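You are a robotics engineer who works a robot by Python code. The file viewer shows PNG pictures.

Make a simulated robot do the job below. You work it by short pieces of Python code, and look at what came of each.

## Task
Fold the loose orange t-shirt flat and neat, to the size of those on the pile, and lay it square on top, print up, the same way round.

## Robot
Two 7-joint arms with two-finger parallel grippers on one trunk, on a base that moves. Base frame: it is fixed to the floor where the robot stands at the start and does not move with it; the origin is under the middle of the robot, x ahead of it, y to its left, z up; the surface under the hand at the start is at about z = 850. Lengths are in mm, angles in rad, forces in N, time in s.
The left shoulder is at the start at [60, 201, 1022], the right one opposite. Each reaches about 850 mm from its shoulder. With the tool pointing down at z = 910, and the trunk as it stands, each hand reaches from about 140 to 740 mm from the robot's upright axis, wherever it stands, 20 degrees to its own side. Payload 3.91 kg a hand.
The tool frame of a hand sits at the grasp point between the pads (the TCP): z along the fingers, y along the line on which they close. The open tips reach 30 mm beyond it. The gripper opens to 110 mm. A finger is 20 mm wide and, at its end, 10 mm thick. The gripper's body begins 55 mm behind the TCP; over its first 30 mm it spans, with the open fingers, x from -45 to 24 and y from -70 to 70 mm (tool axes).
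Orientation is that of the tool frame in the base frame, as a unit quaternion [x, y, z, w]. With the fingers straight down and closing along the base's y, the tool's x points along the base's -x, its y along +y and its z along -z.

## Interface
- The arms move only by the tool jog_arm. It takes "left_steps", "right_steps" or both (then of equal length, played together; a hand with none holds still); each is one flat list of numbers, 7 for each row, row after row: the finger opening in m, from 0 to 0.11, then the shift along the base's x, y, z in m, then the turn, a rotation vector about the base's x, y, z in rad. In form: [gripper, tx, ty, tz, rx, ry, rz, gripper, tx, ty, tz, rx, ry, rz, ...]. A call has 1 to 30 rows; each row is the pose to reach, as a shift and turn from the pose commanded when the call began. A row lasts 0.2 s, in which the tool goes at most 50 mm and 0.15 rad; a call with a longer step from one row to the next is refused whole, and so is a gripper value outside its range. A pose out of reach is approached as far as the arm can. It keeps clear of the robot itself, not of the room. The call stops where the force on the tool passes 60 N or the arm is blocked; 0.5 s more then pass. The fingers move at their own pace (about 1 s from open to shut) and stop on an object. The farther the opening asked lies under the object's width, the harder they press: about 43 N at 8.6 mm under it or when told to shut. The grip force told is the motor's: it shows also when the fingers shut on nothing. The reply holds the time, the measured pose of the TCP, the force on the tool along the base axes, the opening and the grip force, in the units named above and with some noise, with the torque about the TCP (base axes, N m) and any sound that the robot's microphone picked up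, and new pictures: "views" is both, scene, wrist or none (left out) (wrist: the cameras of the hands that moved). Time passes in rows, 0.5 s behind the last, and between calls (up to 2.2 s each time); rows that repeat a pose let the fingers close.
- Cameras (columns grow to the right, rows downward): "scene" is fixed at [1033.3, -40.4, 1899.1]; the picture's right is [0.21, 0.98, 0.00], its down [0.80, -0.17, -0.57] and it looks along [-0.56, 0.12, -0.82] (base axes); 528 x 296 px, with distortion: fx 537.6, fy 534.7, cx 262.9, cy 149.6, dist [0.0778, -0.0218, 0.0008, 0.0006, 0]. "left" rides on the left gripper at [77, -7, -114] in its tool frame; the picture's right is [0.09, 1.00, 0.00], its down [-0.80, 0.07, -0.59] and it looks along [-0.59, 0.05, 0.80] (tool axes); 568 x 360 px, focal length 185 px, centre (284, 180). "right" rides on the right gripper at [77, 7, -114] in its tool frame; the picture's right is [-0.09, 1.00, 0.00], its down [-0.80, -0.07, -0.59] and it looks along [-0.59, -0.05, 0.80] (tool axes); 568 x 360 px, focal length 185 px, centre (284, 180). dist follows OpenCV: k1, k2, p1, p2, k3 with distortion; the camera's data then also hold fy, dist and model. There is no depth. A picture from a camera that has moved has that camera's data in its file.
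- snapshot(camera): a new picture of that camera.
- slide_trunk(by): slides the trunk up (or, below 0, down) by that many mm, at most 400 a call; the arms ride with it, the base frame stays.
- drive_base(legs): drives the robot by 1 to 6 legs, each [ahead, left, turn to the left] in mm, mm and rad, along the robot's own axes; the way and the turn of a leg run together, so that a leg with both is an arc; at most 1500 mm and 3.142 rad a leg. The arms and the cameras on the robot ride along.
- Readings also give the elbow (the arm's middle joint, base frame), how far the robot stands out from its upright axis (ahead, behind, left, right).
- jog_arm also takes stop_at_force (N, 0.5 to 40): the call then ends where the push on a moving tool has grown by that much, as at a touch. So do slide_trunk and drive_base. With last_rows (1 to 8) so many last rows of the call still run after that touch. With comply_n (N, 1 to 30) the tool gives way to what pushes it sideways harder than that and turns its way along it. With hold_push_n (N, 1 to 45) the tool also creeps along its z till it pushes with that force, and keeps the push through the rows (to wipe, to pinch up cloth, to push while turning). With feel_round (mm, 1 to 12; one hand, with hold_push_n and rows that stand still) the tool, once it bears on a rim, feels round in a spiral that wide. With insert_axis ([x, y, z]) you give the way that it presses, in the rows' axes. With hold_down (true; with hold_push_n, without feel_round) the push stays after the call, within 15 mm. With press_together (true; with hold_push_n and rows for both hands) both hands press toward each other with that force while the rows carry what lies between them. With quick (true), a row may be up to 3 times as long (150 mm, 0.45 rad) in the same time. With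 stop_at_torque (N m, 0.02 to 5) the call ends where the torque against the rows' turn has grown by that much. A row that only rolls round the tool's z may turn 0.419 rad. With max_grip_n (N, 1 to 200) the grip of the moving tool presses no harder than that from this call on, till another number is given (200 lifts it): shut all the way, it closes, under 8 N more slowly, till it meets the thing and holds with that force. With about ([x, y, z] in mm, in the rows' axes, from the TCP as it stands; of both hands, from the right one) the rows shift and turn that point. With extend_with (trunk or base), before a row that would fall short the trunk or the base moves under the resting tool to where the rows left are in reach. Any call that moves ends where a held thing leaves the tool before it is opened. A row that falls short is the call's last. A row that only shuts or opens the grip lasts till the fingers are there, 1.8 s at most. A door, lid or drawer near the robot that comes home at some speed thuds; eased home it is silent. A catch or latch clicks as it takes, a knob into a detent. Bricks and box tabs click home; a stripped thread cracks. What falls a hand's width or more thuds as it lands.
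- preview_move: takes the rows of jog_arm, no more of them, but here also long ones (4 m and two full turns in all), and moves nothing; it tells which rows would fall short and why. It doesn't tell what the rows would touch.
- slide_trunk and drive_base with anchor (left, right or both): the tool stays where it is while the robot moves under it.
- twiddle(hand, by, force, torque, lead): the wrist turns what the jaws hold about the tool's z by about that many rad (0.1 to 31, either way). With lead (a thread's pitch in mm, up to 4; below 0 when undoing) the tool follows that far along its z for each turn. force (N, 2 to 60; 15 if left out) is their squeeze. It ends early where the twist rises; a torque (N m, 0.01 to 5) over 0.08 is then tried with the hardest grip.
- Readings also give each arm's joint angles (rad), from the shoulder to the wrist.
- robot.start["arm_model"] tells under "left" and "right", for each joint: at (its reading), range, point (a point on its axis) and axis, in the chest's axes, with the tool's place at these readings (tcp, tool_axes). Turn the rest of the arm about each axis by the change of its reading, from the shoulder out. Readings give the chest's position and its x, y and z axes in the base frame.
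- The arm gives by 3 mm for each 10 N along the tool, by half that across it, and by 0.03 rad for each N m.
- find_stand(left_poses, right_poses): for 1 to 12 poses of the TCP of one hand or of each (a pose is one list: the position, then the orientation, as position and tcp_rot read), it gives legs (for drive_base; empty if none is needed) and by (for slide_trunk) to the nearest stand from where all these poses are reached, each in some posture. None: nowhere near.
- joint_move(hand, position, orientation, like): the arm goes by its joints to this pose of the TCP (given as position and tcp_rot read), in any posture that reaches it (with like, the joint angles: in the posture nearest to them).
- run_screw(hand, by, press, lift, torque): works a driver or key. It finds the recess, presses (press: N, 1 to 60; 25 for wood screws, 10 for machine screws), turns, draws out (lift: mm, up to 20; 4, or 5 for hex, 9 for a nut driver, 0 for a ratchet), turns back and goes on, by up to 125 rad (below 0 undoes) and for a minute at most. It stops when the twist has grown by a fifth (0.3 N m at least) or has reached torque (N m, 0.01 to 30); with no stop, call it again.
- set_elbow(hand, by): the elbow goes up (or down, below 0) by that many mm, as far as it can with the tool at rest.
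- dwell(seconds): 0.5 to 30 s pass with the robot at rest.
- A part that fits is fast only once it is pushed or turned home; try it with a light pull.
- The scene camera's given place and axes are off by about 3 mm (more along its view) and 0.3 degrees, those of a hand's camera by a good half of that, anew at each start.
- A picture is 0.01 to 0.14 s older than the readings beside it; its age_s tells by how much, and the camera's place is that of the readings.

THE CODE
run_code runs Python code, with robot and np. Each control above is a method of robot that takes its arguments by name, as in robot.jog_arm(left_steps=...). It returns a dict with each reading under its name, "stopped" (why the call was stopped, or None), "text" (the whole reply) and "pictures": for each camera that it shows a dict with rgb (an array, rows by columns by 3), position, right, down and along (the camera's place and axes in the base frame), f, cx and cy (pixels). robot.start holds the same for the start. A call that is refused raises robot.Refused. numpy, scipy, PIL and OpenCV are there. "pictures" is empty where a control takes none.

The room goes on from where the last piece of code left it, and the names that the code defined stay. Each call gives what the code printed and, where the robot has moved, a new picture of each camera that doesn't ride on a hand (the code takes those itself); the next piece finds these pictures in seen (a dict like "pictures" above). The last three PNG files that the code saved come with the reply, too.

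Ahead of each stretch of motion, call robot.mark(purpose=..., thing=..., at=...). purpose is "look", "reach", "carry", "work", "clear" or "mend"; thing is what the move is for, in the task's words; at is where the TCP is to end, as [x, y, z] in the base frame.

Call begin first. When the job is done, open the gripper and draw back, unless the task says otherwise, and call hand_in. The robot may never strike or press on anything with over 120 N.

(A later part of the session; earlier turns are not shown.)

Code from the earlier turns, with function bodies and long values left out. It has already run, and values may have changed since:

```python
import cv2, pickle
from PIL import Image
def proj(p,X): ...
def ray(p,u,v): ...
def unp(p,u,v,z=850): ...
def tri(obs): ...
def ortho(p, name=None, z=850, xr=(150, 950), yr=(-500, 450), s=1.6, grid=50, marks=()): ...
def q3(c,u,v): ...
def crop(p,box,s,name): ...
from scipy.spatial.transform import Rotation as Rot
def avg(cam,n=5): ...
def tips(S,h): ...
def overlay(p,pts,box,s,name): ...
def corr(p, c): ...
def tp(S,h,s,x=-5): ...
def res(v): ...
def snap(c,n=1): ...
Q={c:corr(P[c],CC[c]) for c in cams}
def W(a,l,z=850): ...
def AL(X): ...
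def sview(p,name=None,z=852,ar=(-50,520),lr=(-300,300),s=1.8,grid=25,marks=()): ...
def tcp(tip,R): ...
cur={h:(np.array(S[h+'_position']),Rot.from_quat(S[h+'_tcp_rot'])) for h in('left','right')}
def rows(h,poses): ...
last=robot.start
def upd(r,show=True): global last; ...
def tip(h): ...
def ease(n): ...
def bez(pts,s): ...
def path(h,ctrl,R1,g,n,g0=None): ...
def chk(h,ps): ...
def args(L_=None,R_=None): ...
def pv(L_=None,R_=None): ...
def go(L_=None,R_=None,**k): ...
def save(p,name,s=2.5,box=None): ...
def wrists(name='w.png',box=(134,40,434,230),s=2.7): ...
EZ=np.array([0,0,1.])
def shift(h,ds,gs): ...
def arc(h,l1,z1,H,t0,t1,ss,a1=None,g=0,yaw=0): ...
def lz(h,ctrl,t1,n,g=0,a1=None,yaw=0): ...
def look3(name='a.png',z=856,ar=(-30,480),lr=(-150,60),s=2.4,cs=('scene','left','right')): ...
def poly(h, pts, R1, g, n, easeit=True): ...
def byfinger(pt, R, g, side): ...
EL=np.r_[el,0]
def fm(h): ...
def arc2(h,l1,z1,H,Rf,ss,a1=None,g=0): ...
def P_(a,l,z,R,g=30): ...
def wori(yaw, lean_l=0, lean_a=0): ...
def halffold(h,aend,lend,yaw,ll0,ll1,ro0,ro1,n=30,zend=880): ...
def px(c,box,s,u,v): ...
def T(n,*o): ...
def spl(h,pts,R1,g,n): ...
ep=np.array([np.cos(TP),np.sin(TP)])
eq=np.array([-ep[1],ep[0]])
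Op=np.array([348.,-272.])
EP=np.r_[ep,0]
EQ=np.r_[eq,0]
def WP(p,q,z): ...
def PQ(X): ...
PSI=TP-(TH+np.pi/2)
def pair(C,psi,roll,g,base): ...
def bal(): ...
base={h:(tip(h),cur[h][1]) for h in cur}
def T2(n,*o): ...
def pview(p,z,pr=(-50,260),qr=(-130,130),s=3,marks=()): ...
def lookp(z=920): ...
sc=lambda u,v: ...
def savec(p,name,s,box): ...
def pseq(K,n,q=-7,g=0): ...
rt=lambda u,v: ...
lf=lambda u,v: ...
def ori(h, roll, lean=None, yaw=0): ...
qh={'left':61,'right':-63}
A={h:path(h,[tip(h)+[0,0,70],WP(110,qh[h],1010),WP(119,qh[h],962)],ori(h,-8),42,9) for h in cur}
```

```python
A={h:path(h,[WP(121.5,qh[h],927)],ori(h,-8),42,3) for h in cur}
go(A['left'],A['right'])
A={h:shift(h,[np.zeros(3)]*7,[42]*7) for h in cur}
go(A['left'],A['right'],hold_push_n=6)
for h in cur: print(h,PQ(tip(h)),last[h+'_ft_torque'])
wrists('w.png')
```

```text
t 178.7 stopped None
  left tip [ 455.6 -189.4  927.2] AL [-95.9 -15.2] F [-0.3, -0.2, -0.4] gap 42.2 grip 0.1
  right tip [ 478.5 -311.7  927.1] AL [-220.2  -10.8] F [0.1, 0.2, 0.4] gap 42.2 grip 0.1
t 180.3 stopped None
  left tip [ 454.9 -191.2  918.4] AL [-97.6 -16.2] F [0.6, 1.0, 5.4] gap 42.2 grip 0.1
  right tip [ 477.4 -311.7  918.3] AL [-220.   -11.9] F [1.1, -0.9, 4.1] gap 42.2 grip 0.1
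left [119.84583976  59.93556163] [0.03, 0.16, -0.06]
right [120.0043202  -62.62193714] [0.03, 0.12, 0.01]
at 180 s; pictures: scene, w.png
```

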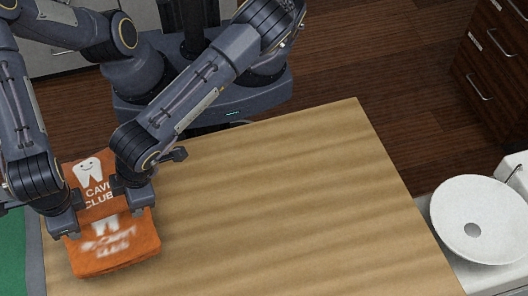

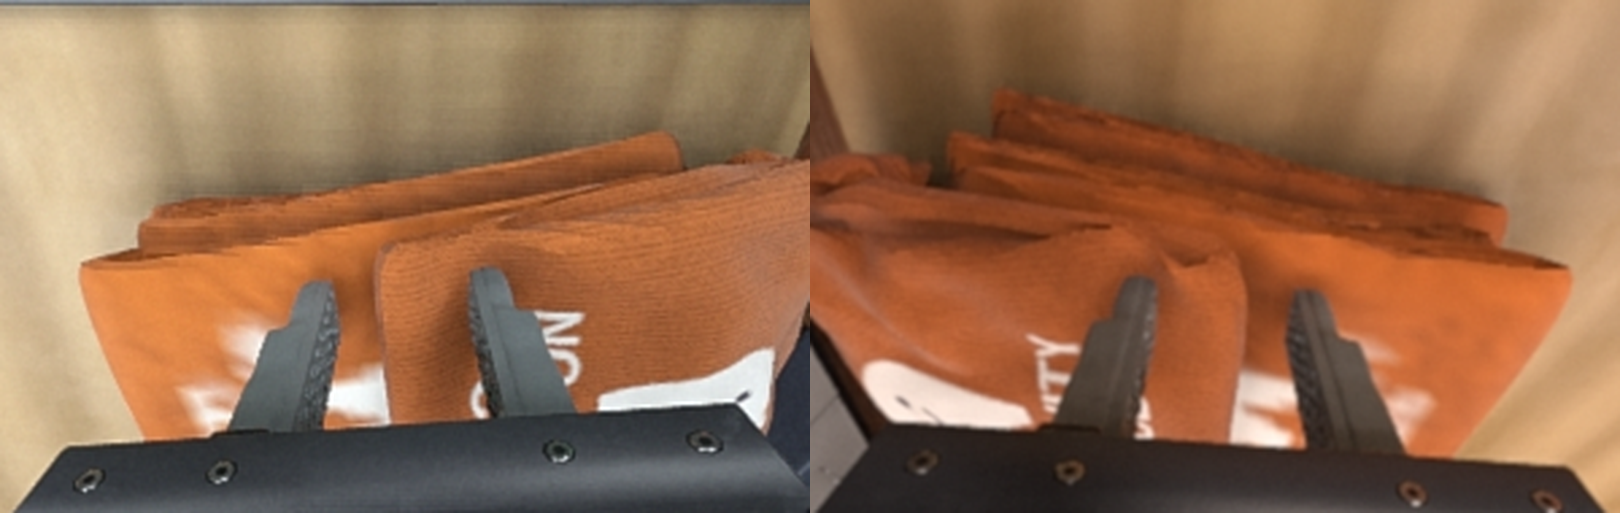

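```python
robot.mark(purpose='reach',thing='fold end of the orange t-shirt',at=[float(v) for v in cur['left'][0]-15*EP])
A={}
for h in cur:
    s=1 if h=='left' else -1
    yv=cur[h][1].apply([0,s,0])
    A[h]=shift(h,[-d*yv for d in (0.5,3,6,9,12.5,15,15,15)],[36,30,24,0,0,0,0,0])
go(A['left'],A['right'],hold_push_n=5)
for h in cur: print(h,PQ(tip(h)),last[h+'_ft_torque'])
wrists('w.png',(104,40,464,230),2.2)
```

```text
t 182.6 stopped None
  left tip [ 441.4 -194.   921.3] AL [-98.3 -29.9] F [2.0, 0.4, 4.4] gap 7.1 grip 8.0
  right tip [ 463.8 -313.4  923.2] AL [-219.7  -25.5] F [1.0, 1.5, 5.6] gap 7.5 grip 14.4
left [106.08351664  59.65308042] [-0.02, -0.05, 0.0]
right [106.35617587 -61.76878778] [0.1, -0.02, -0.01]
at 183 s; pictures: scene, w.png
```

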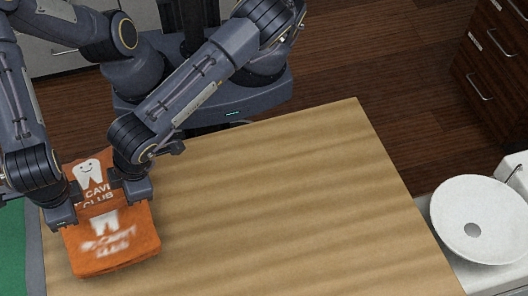

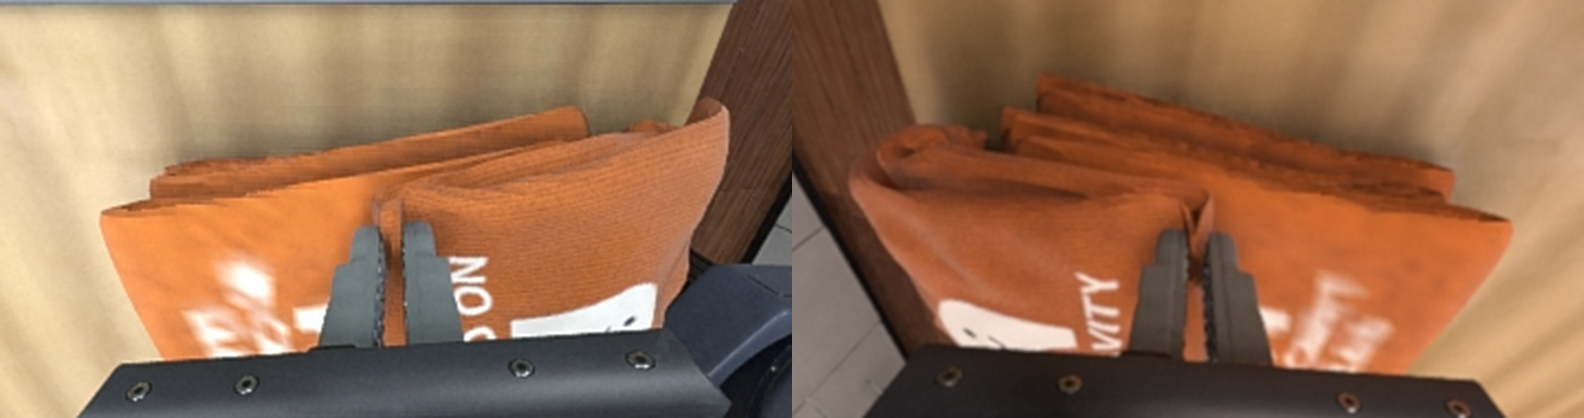

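```python
qh={'left':60,'right':-62}
robot.mark(purpose='carry',thing='folded orange t-shirt onto the pile',at=[float(v) for v in tcp(WP(200,60,925),ori('left',-18))])
A={h:path(h,[WP(106,qh[h],948),WP(128,qh[h],950)],ori(h,-16),0,6) for h in cur}
go(A['left'],A['right'])
Q['left']=snap('left',4);Q['right']=snap('right',4)
savec(Q['left'],'l.png',6,(110,50,380,200))
savec(Q['right'],'r.png',6,(200,50,470,200))
Q['scene']=snap('scene',4); save(Q['scene'],'c.png',6,(10,140,210,296))
```

```text
t 185.1 stopped None
  left tip [ 461.6 -189.5  947.9] AL [-96.9  -9.3] F [-0.1, -0.5, 0.1] gap 6.5 grip 5.8
  right tip [ 484.2 -310.9  947.7] AL [-220.2   -5. ] F [-0.2, 0.1, -0.1] gap 7.1 grip 11.5
at 186 s; pictures: scene, l.png, r.png, c.png
```

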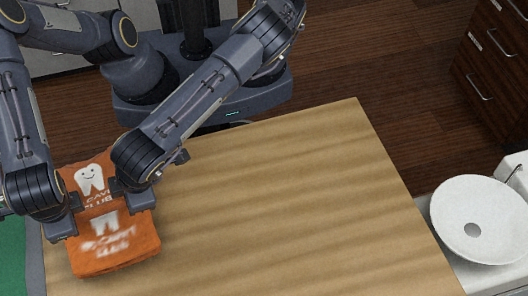

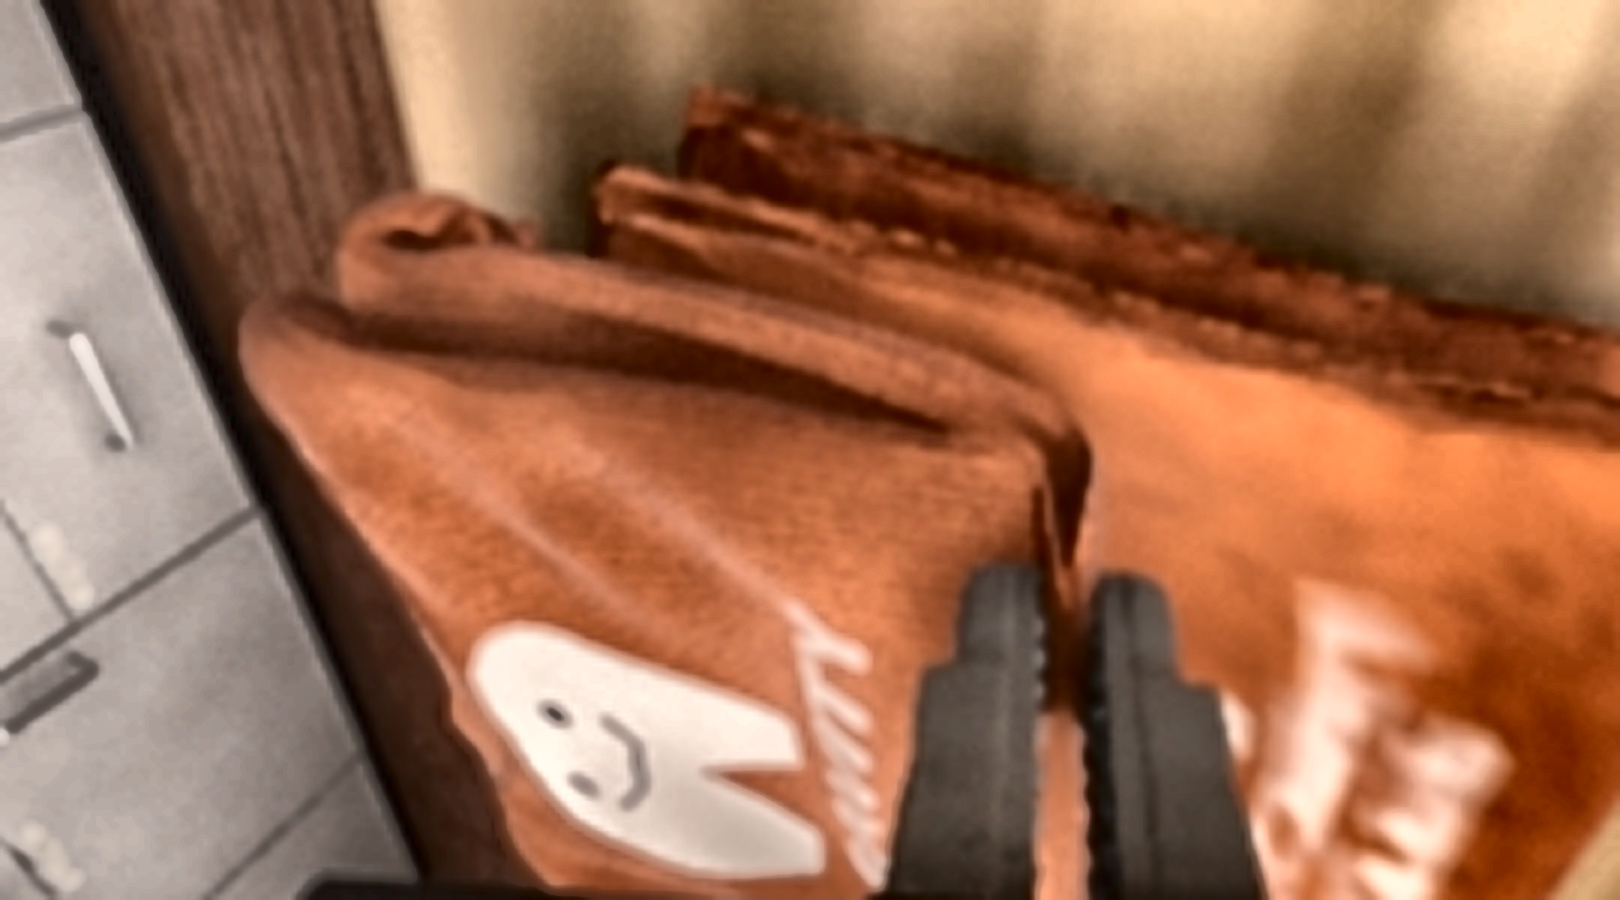

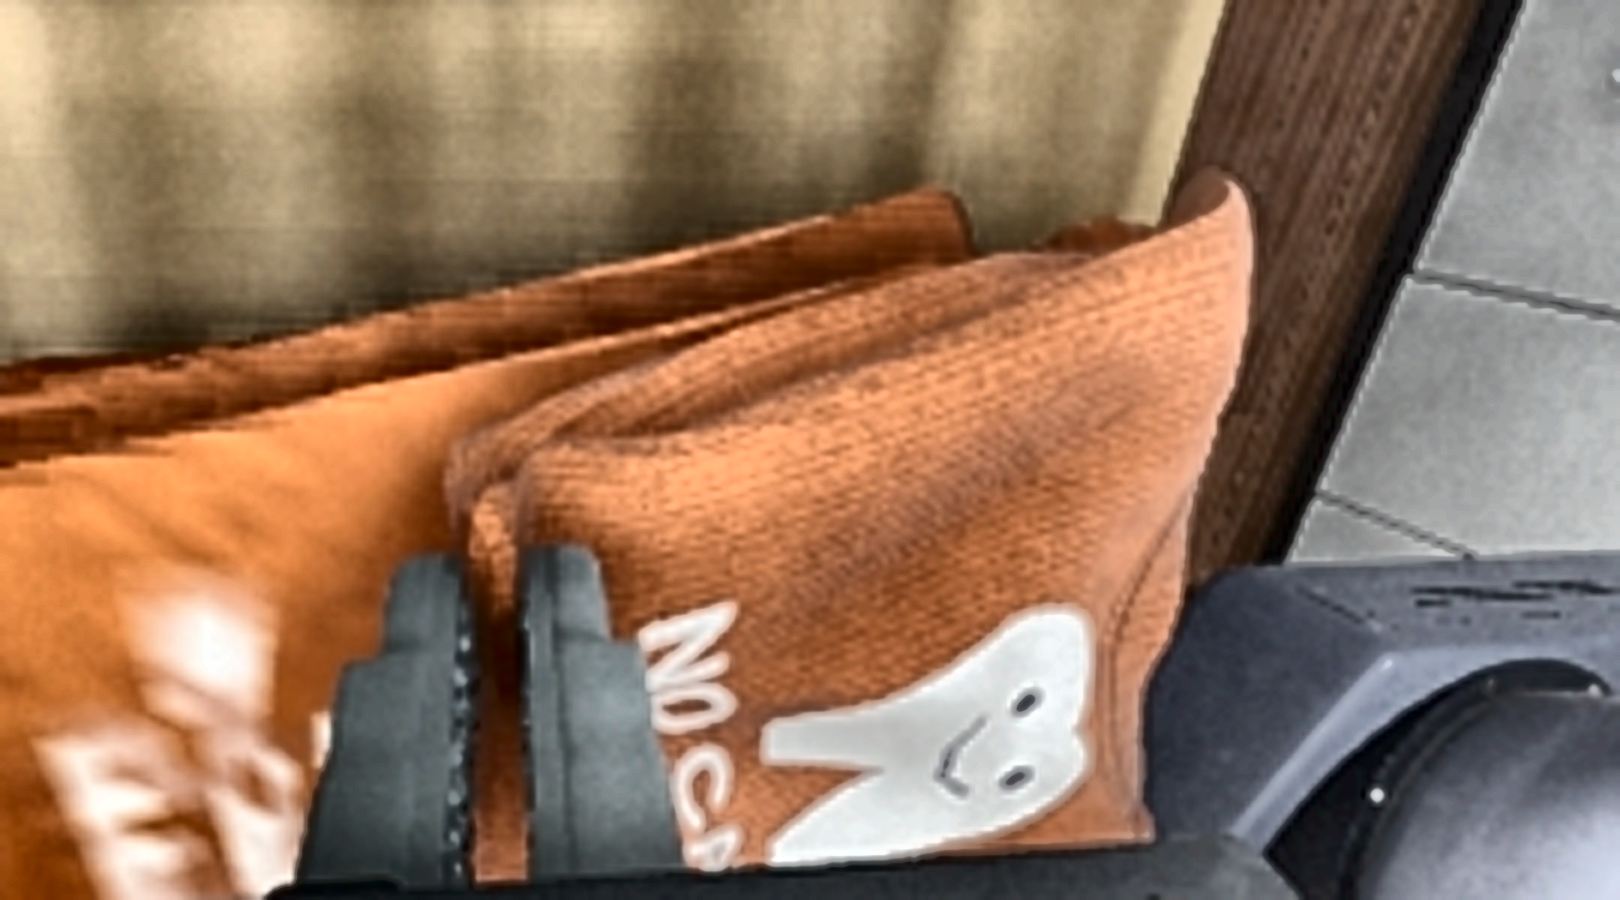

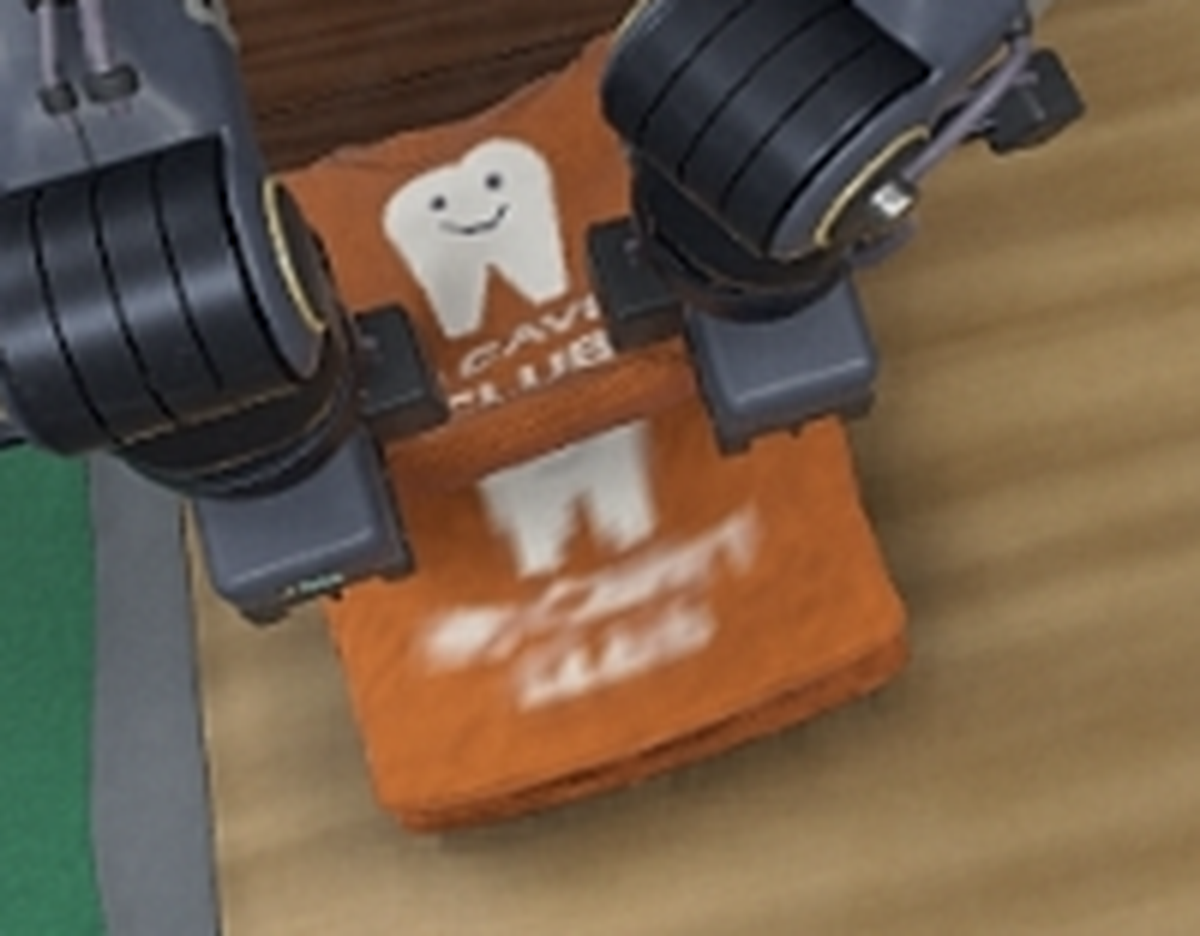

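```python
def onq(c,box,s,u,v,q):
    p,uu,vv=px(c,box,s,u,v)
    d=np.array(p['along'])+(uu-p['cx'])/p['f']*np.array(p['right'])+(vv-p['cy'])/p['f']*np.array(p['down'])
    o=np.array(p['position'],float); t=(q-PQ(o)[1])/(d@EQ); X=o+t*d
    return round(PQ(X)[0],1),round(X[2],1)
bx=(110,50,380,200)
print(PQ(Q['left']['position']),Q['left']['position'])
for n,u,v in [('curl end',340,250),('curl low',430,195),('tip',530,235),('top shirt low corner',605,172),('top shirt corner',600,220),('bottom low',700,92),('bottom upper',680,160),('shoulder',245,330),('hem half mid',700,300)]:
    print(n,[onq('left',bx,6,u,v,q) for q in(75,82,88)])
def sview(c,q,pr=(-70,250),zr=(845,985),s=5):
    p=Q[c]
    Pg,Zg=np.meshgrid(np.arange(pr[0],pr[1],1/s),np.arange(zr[1],zr[0],-1/s))
    Wd=np.concatenate([Op+Pg[...,None]*ep+q*eq,Zg[...,None]],-1)
    uv=proj(p,Wd).astype(np.float32); im=cv2.remap(p['rgb'],uv[...,0],uv[...,1],cv2.INTER_CUBIC)
    lab=cv2.cvtColor(im,cv2.COLOR_RGB2LAB); lab[...,0]=cv2.createCLAHE(2.5,(4,2)).apply(lab[...,0]); im=cv2.cvtColor(lab,cv2.COLOR_LAB2RGB); ov=im.copy()
    for v in range(-100,300,25): cv2.line(ov,(int((v-pr[0])*s),0),(int((v-pr[0])*s),im.shape[0]),(0,255,255),1)
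    for v in range(850,1000,25): cv2.line(ov,(0,int((zr[1]-v)*s)),(im.shape[1],int((zr[1]-v)*s)),(0,255,255),1)
    im=cv2.addWeighted(im,.75,ov,.25,0)
    for v in range(-100,300,50): cv2.putText(im,str(v),(int((v-pr[0])*s)+2,12),0,.45,(255,255,255),1)
    for v in range(850,1000,25): cv2.putText(im,str(v),(2,int((zr[1]-v)*s)-2),0,.45,(255,255,255),1)
    return im
def sides(name='v.png'):
    Q['left']=snap('left',4);Q['right']=snap('right',4)
    Image.fromarray(np.vstack([sview('left',84),sview('right',-86)])).save(name)
sides()
```

```text
[155.5038914  163.91931983] [ 471.02804098  -82.48719096 1074.99978628]
curl end [(np.float64(-24.9), np.float64(907.9)), (np.float64(-10.7), np.float64(921.1)), (np.float64(1.5), np.float64(932.4))]
curl low [(np.float64(-28.9), np.float64(877.9)), (np.float64(-14.4), np.float64(893.4)), (np.float64(-1.9), np.float64(906.7))]
tip [(np.float64(-0.3), np.float64(886.1)), (np.float64(12.0), np.float64(900.9)), (np.float64(22.5), np.float64(913.7))]
top shirt low corner [(np.float64(-7.1), np.float64(849.2)), (np.float64(5.7), np.float64(867.0)), (np.float64(16.6), np.float64(882.2))]
top shirt corner [(np.float64(6.8), np.float64(873.2)), (np.float64(18.5), np.float64(889.1)), (np.float64(28.5), np.float64(902.7))]
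bottom low [(np.float64(-18.7), np.float64(787.2)), (np.float64(-5.0), np.float64(809.9)), (np.float64(6.8), np.float64(829.3))]
bottom upper [(np.float64(2.5), np.float64(834.4)), (np.float64(14.5), np.float64(853.3)), (np.float64(24.9), np.float64(869.6))]
shoulder [(np.float64(-15.5), np.float64(940.4)), (np.float64(-2.0), np.float64(951.0)), (np.float64(9.5), np.float64(960.1))]
hem half mid [(np.float64(42.4), np.float64(897.3)), (np.float64(51.3), np.float64(911.3)), (np.float64(58.9), np.float64(923.3))]
at 186 s; pictures: v.png
```

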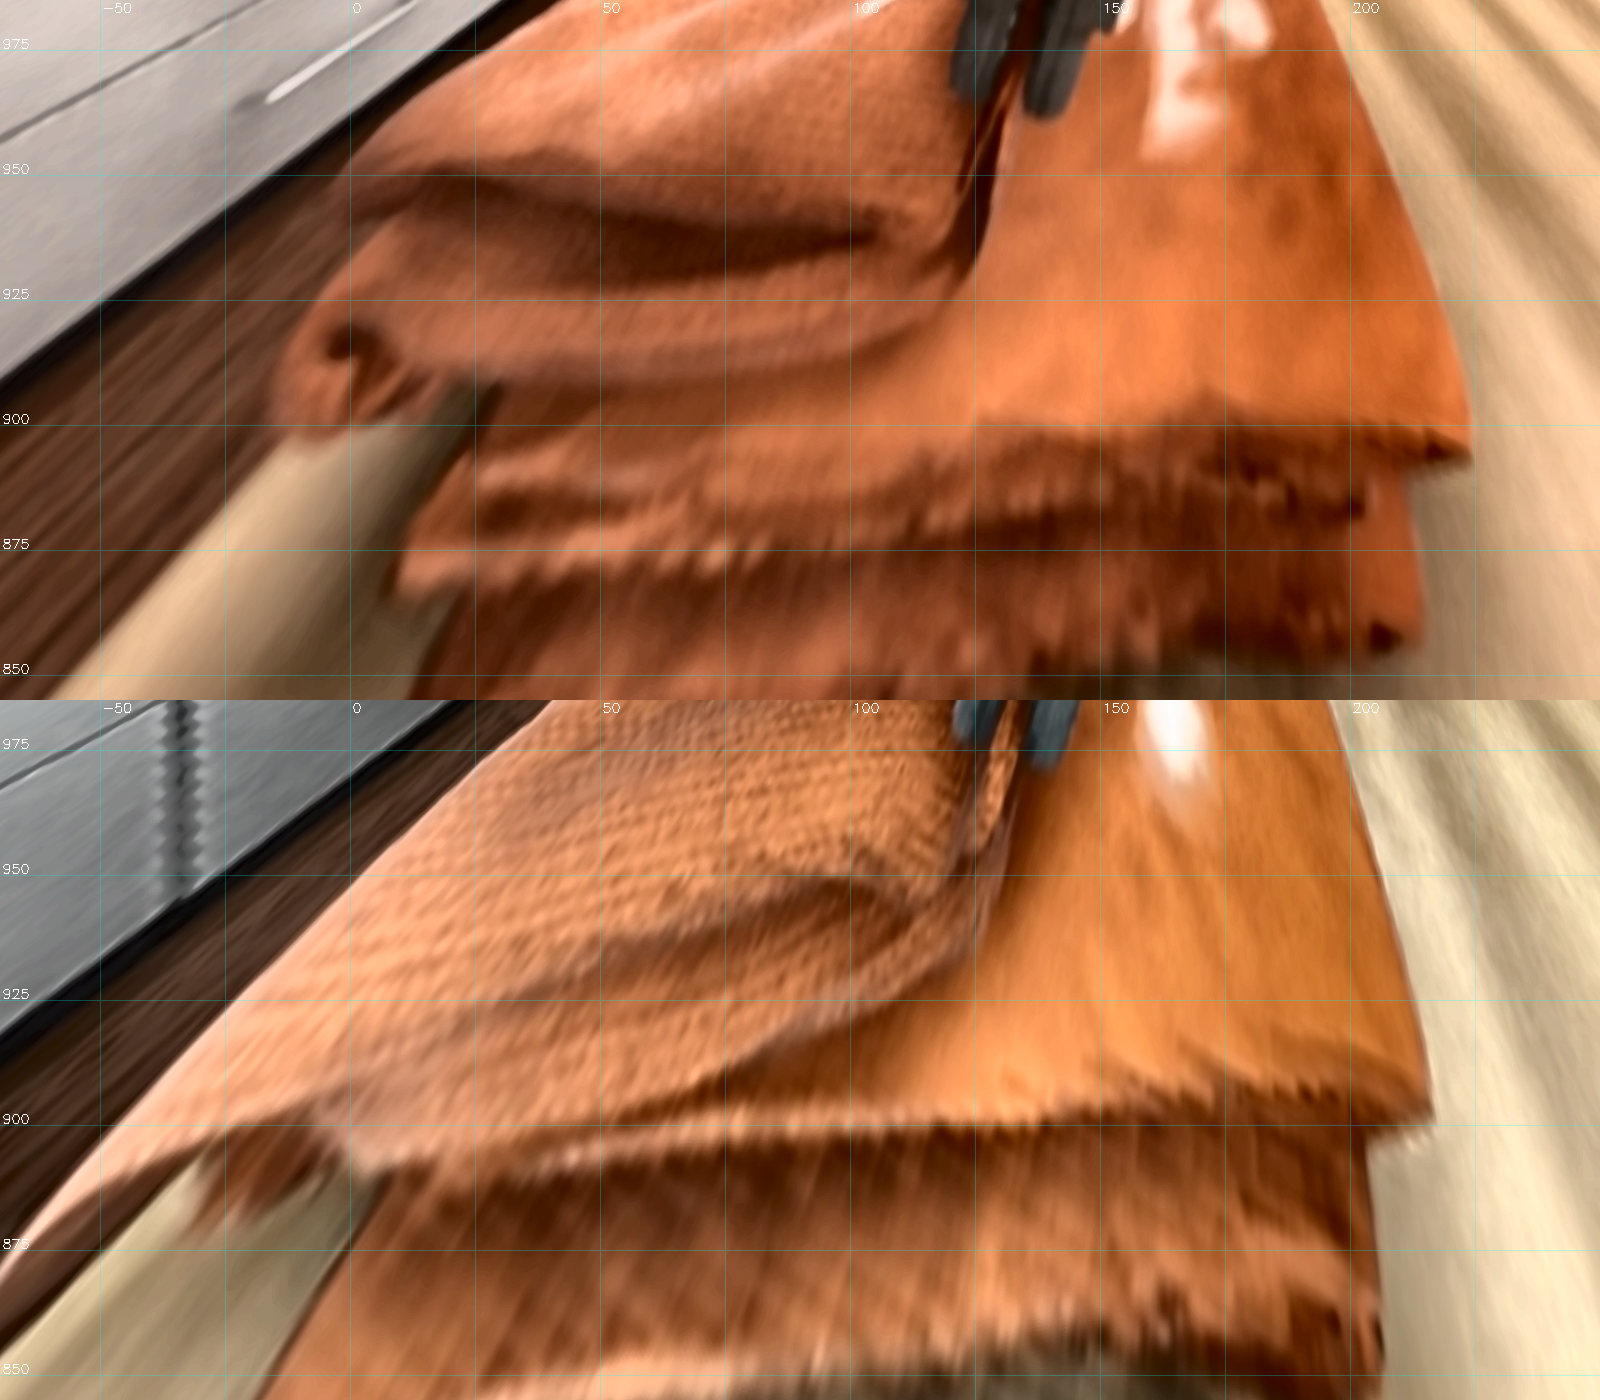

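```python
A={h:path(h,[WP(158,qh[h],944)],ori(h,-19),0,7) for h in cur}
go(A['left'],A['right'])
sides()
savec(Q['left'],'l.png',6,(110,50,380,200))
Q['scene']=snap('scene',4); save(Q['scene'],'c.png',6,(10,140,210,296))
```

```text
t 187.7 stopped None
  left tip [ 491.7 -184.5  943.3] AL [-96.3  21.2] F [-0.2, -0.6, -0.2] gap 6.5 grip 5.2
  right tip [ 514.5 -303.9  943.7] AL [-217.9   26. ] F [-0.5, -0.1, 0.0] gap 7.1 grip 11.4
at 188 s; pictures: scene, v.png, l.png, c.png
```

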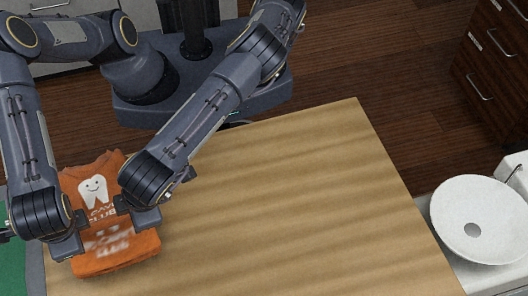

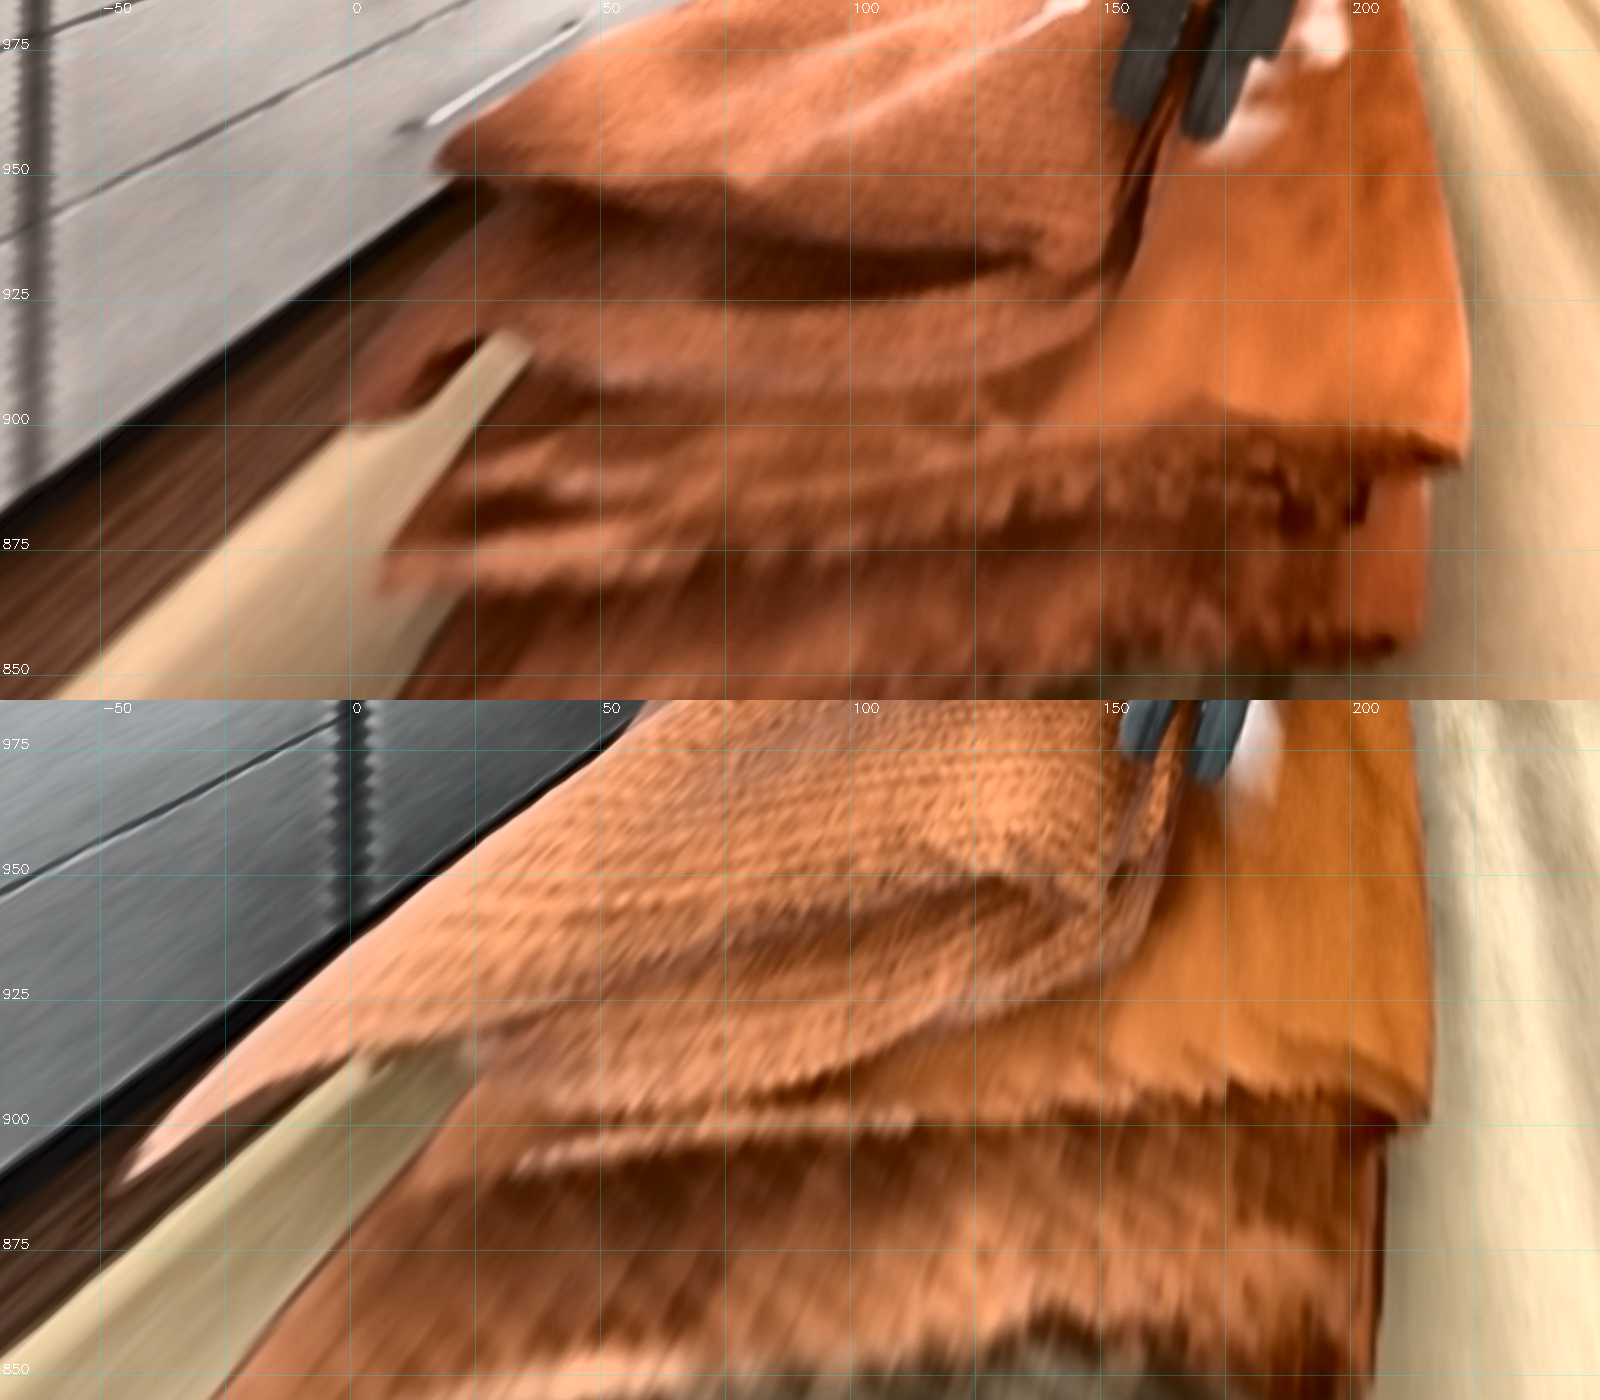

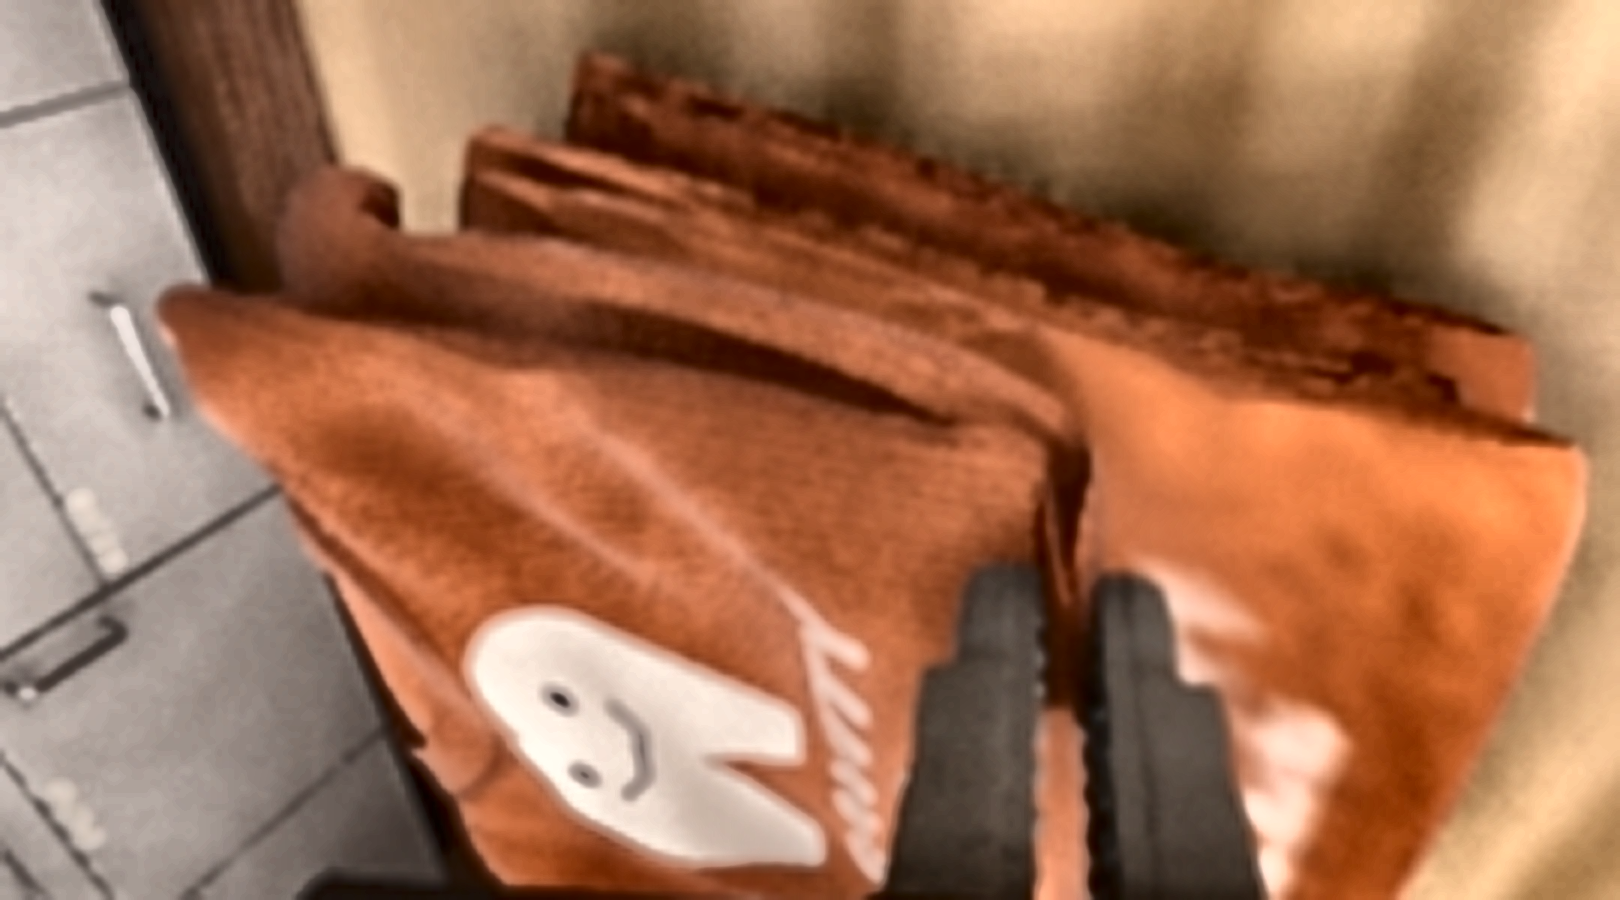

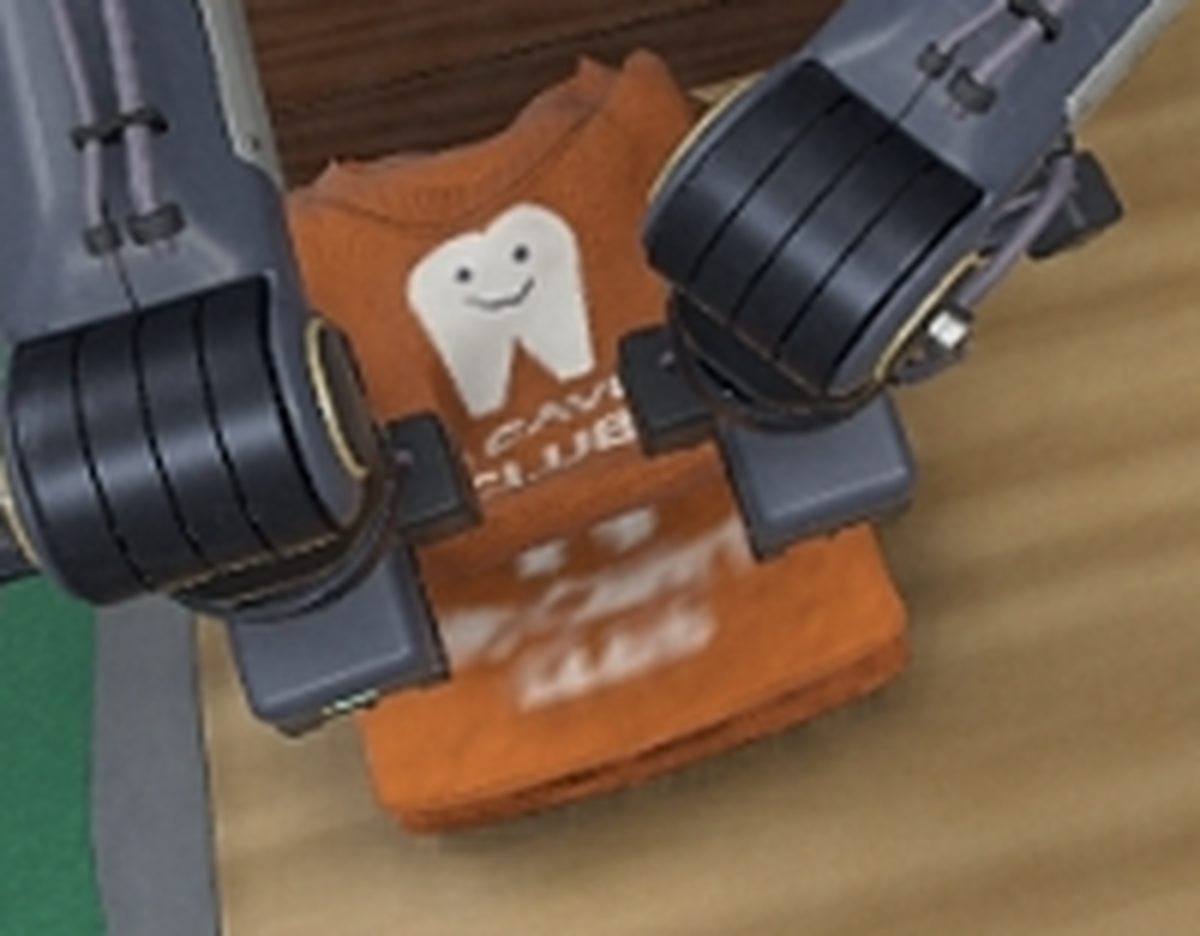

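```python
A={h:path(h,[WP(186,qh[h],941)],ori(h,-19),0,7) for h in cur}
go(A['left'],A['right'])
sides()
wrists('w.png',(104,30,464,230),2.2)
Q['scene']=snap('scene',4); save(Q['scene'],'c.png',6,(10,140,210,296))
```

```text
t 189.9 stopped None
  left tip [ 521.  -179.6  941.3] AL [-95.9  50.9] F [0.1, -0.3, 0.1] gap 6.5 grip 5.5
  right tip [ 542.4 -299.3  941.2] AL [-217.5   54.3] F [-0.4, -0.3, 0.0] gap 7.1 grip 11.8
at 191 s; pictures: scene, v.png, w.png, c.png
```

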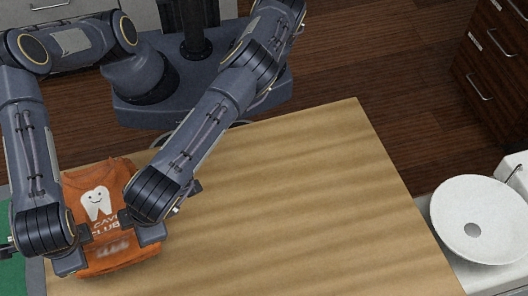

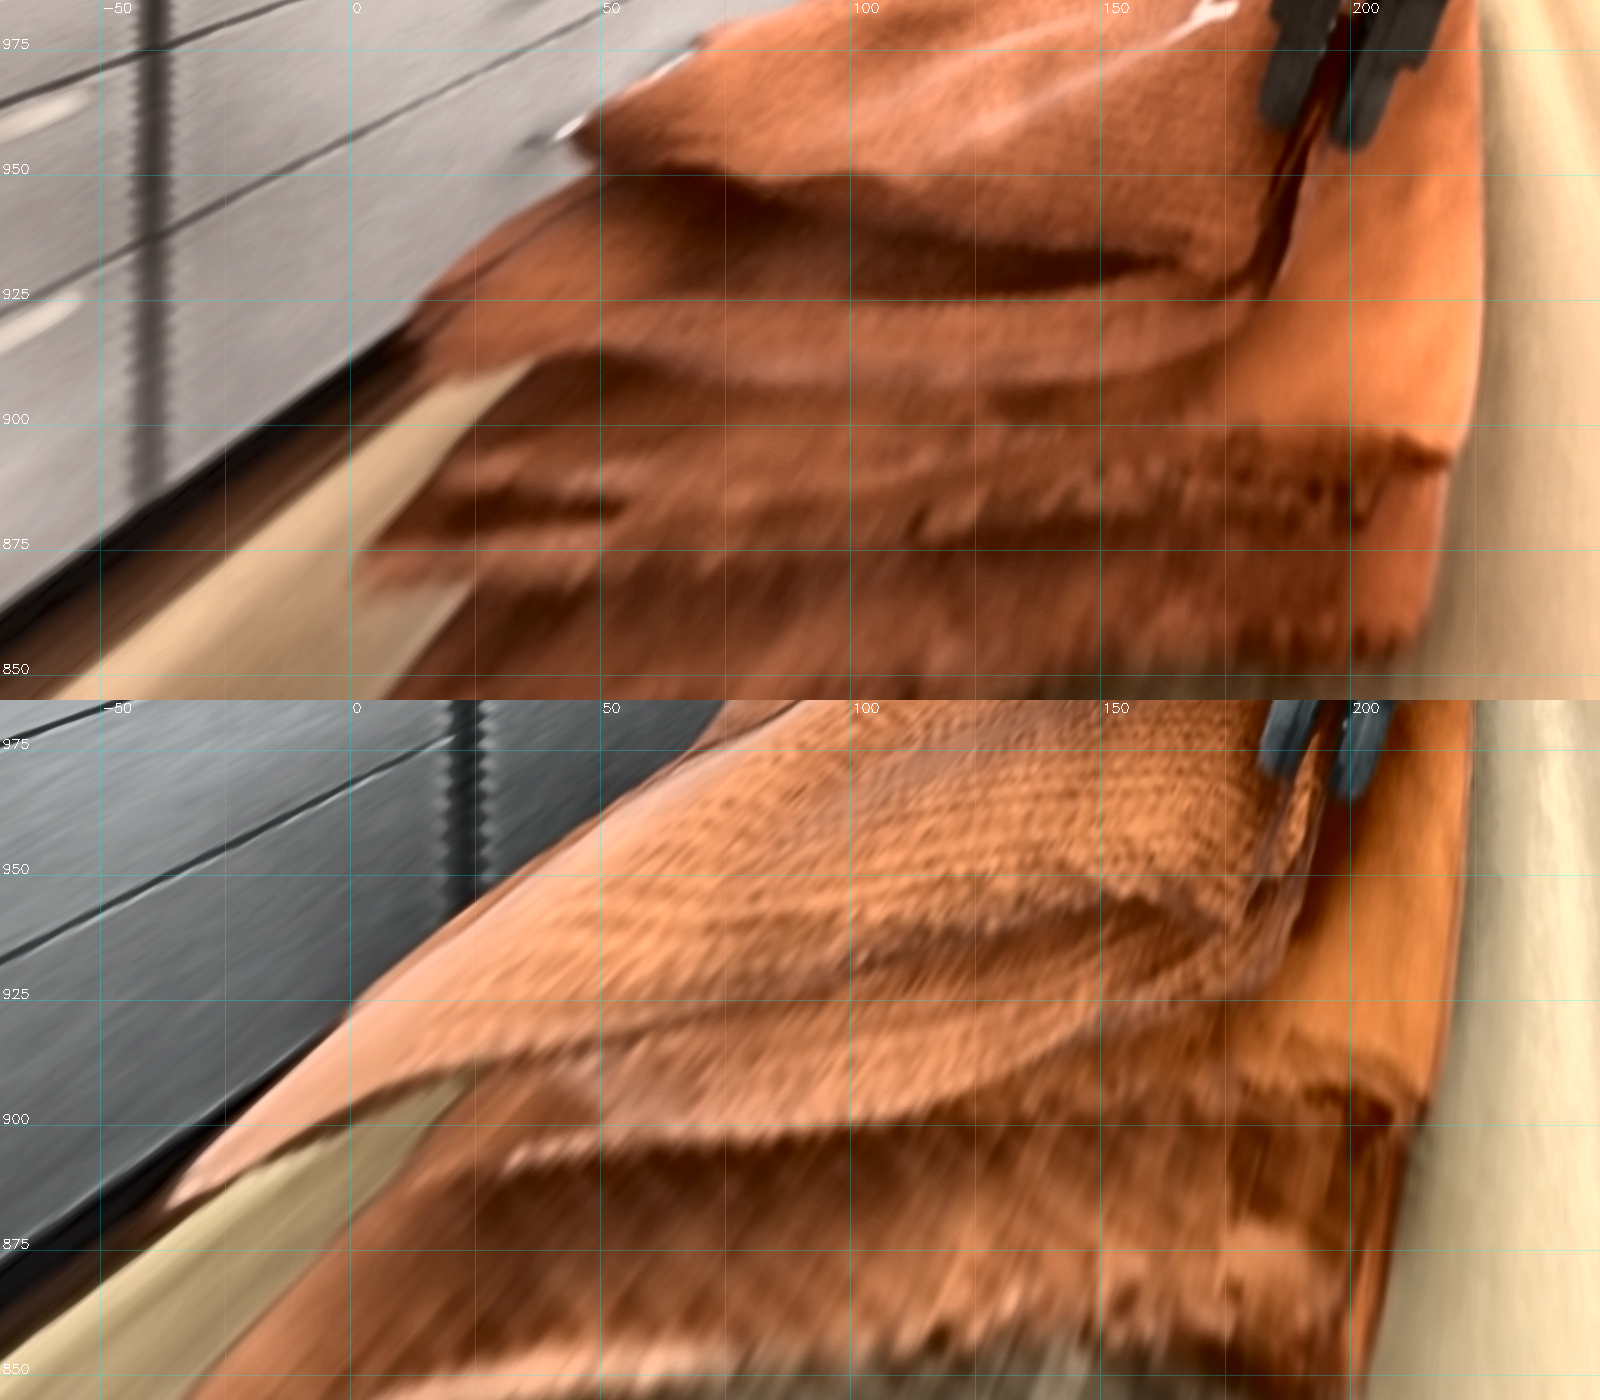

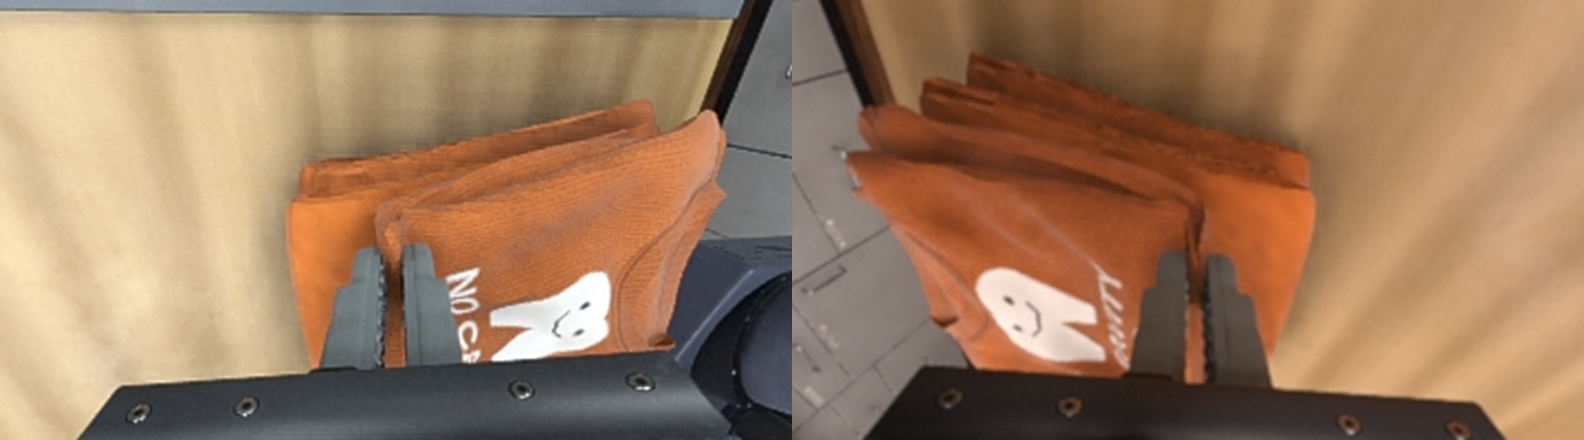

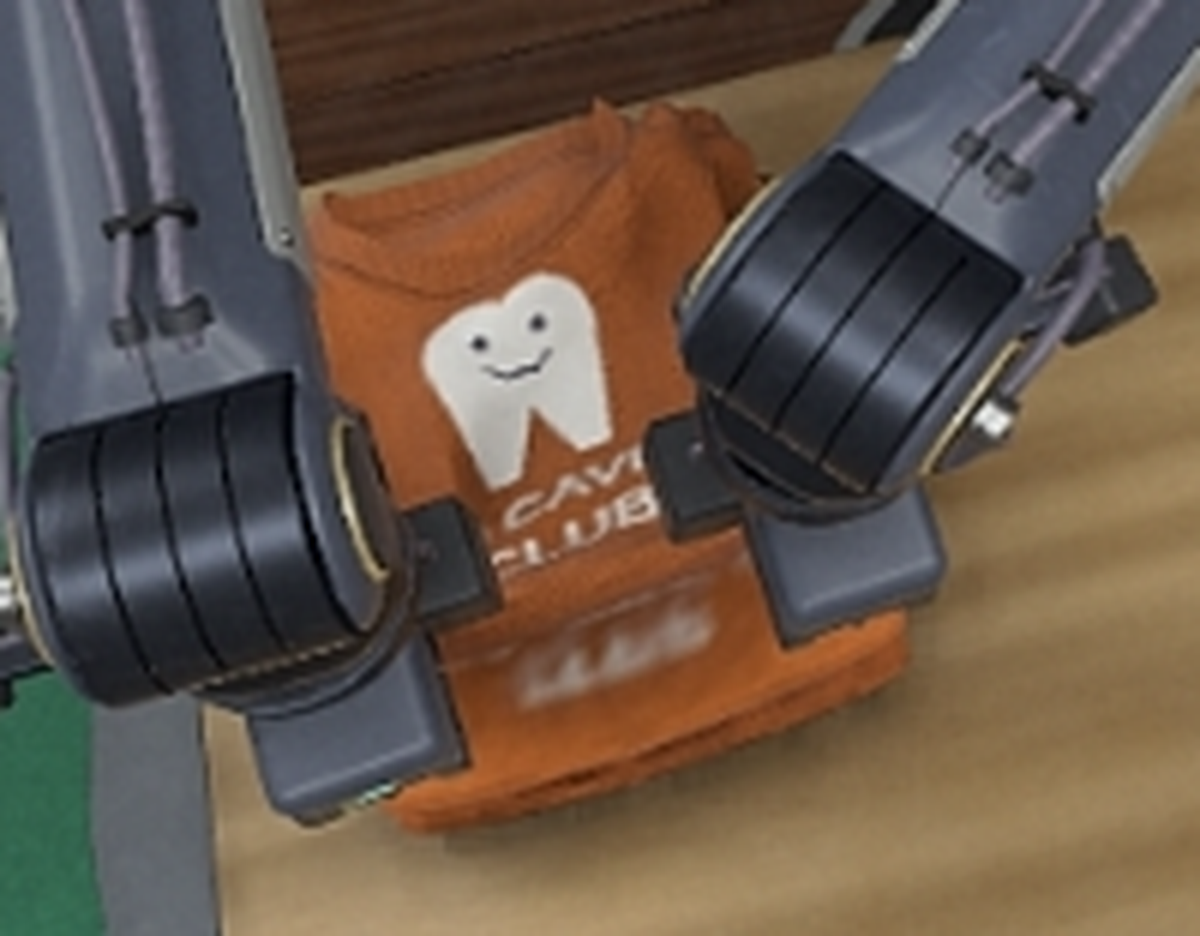

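```python
bl=(120,50,330,215);br=(260,60,470,225)
savec(Q['left'],'l.png',7,bl); savec(Q['right'],'r.png',7,br); bs=(30,145,160,240); savec(Q['scene'],'c.png',11,bs)
```

```text
at 191 s; pictures: l.png, r.png, c.png
```

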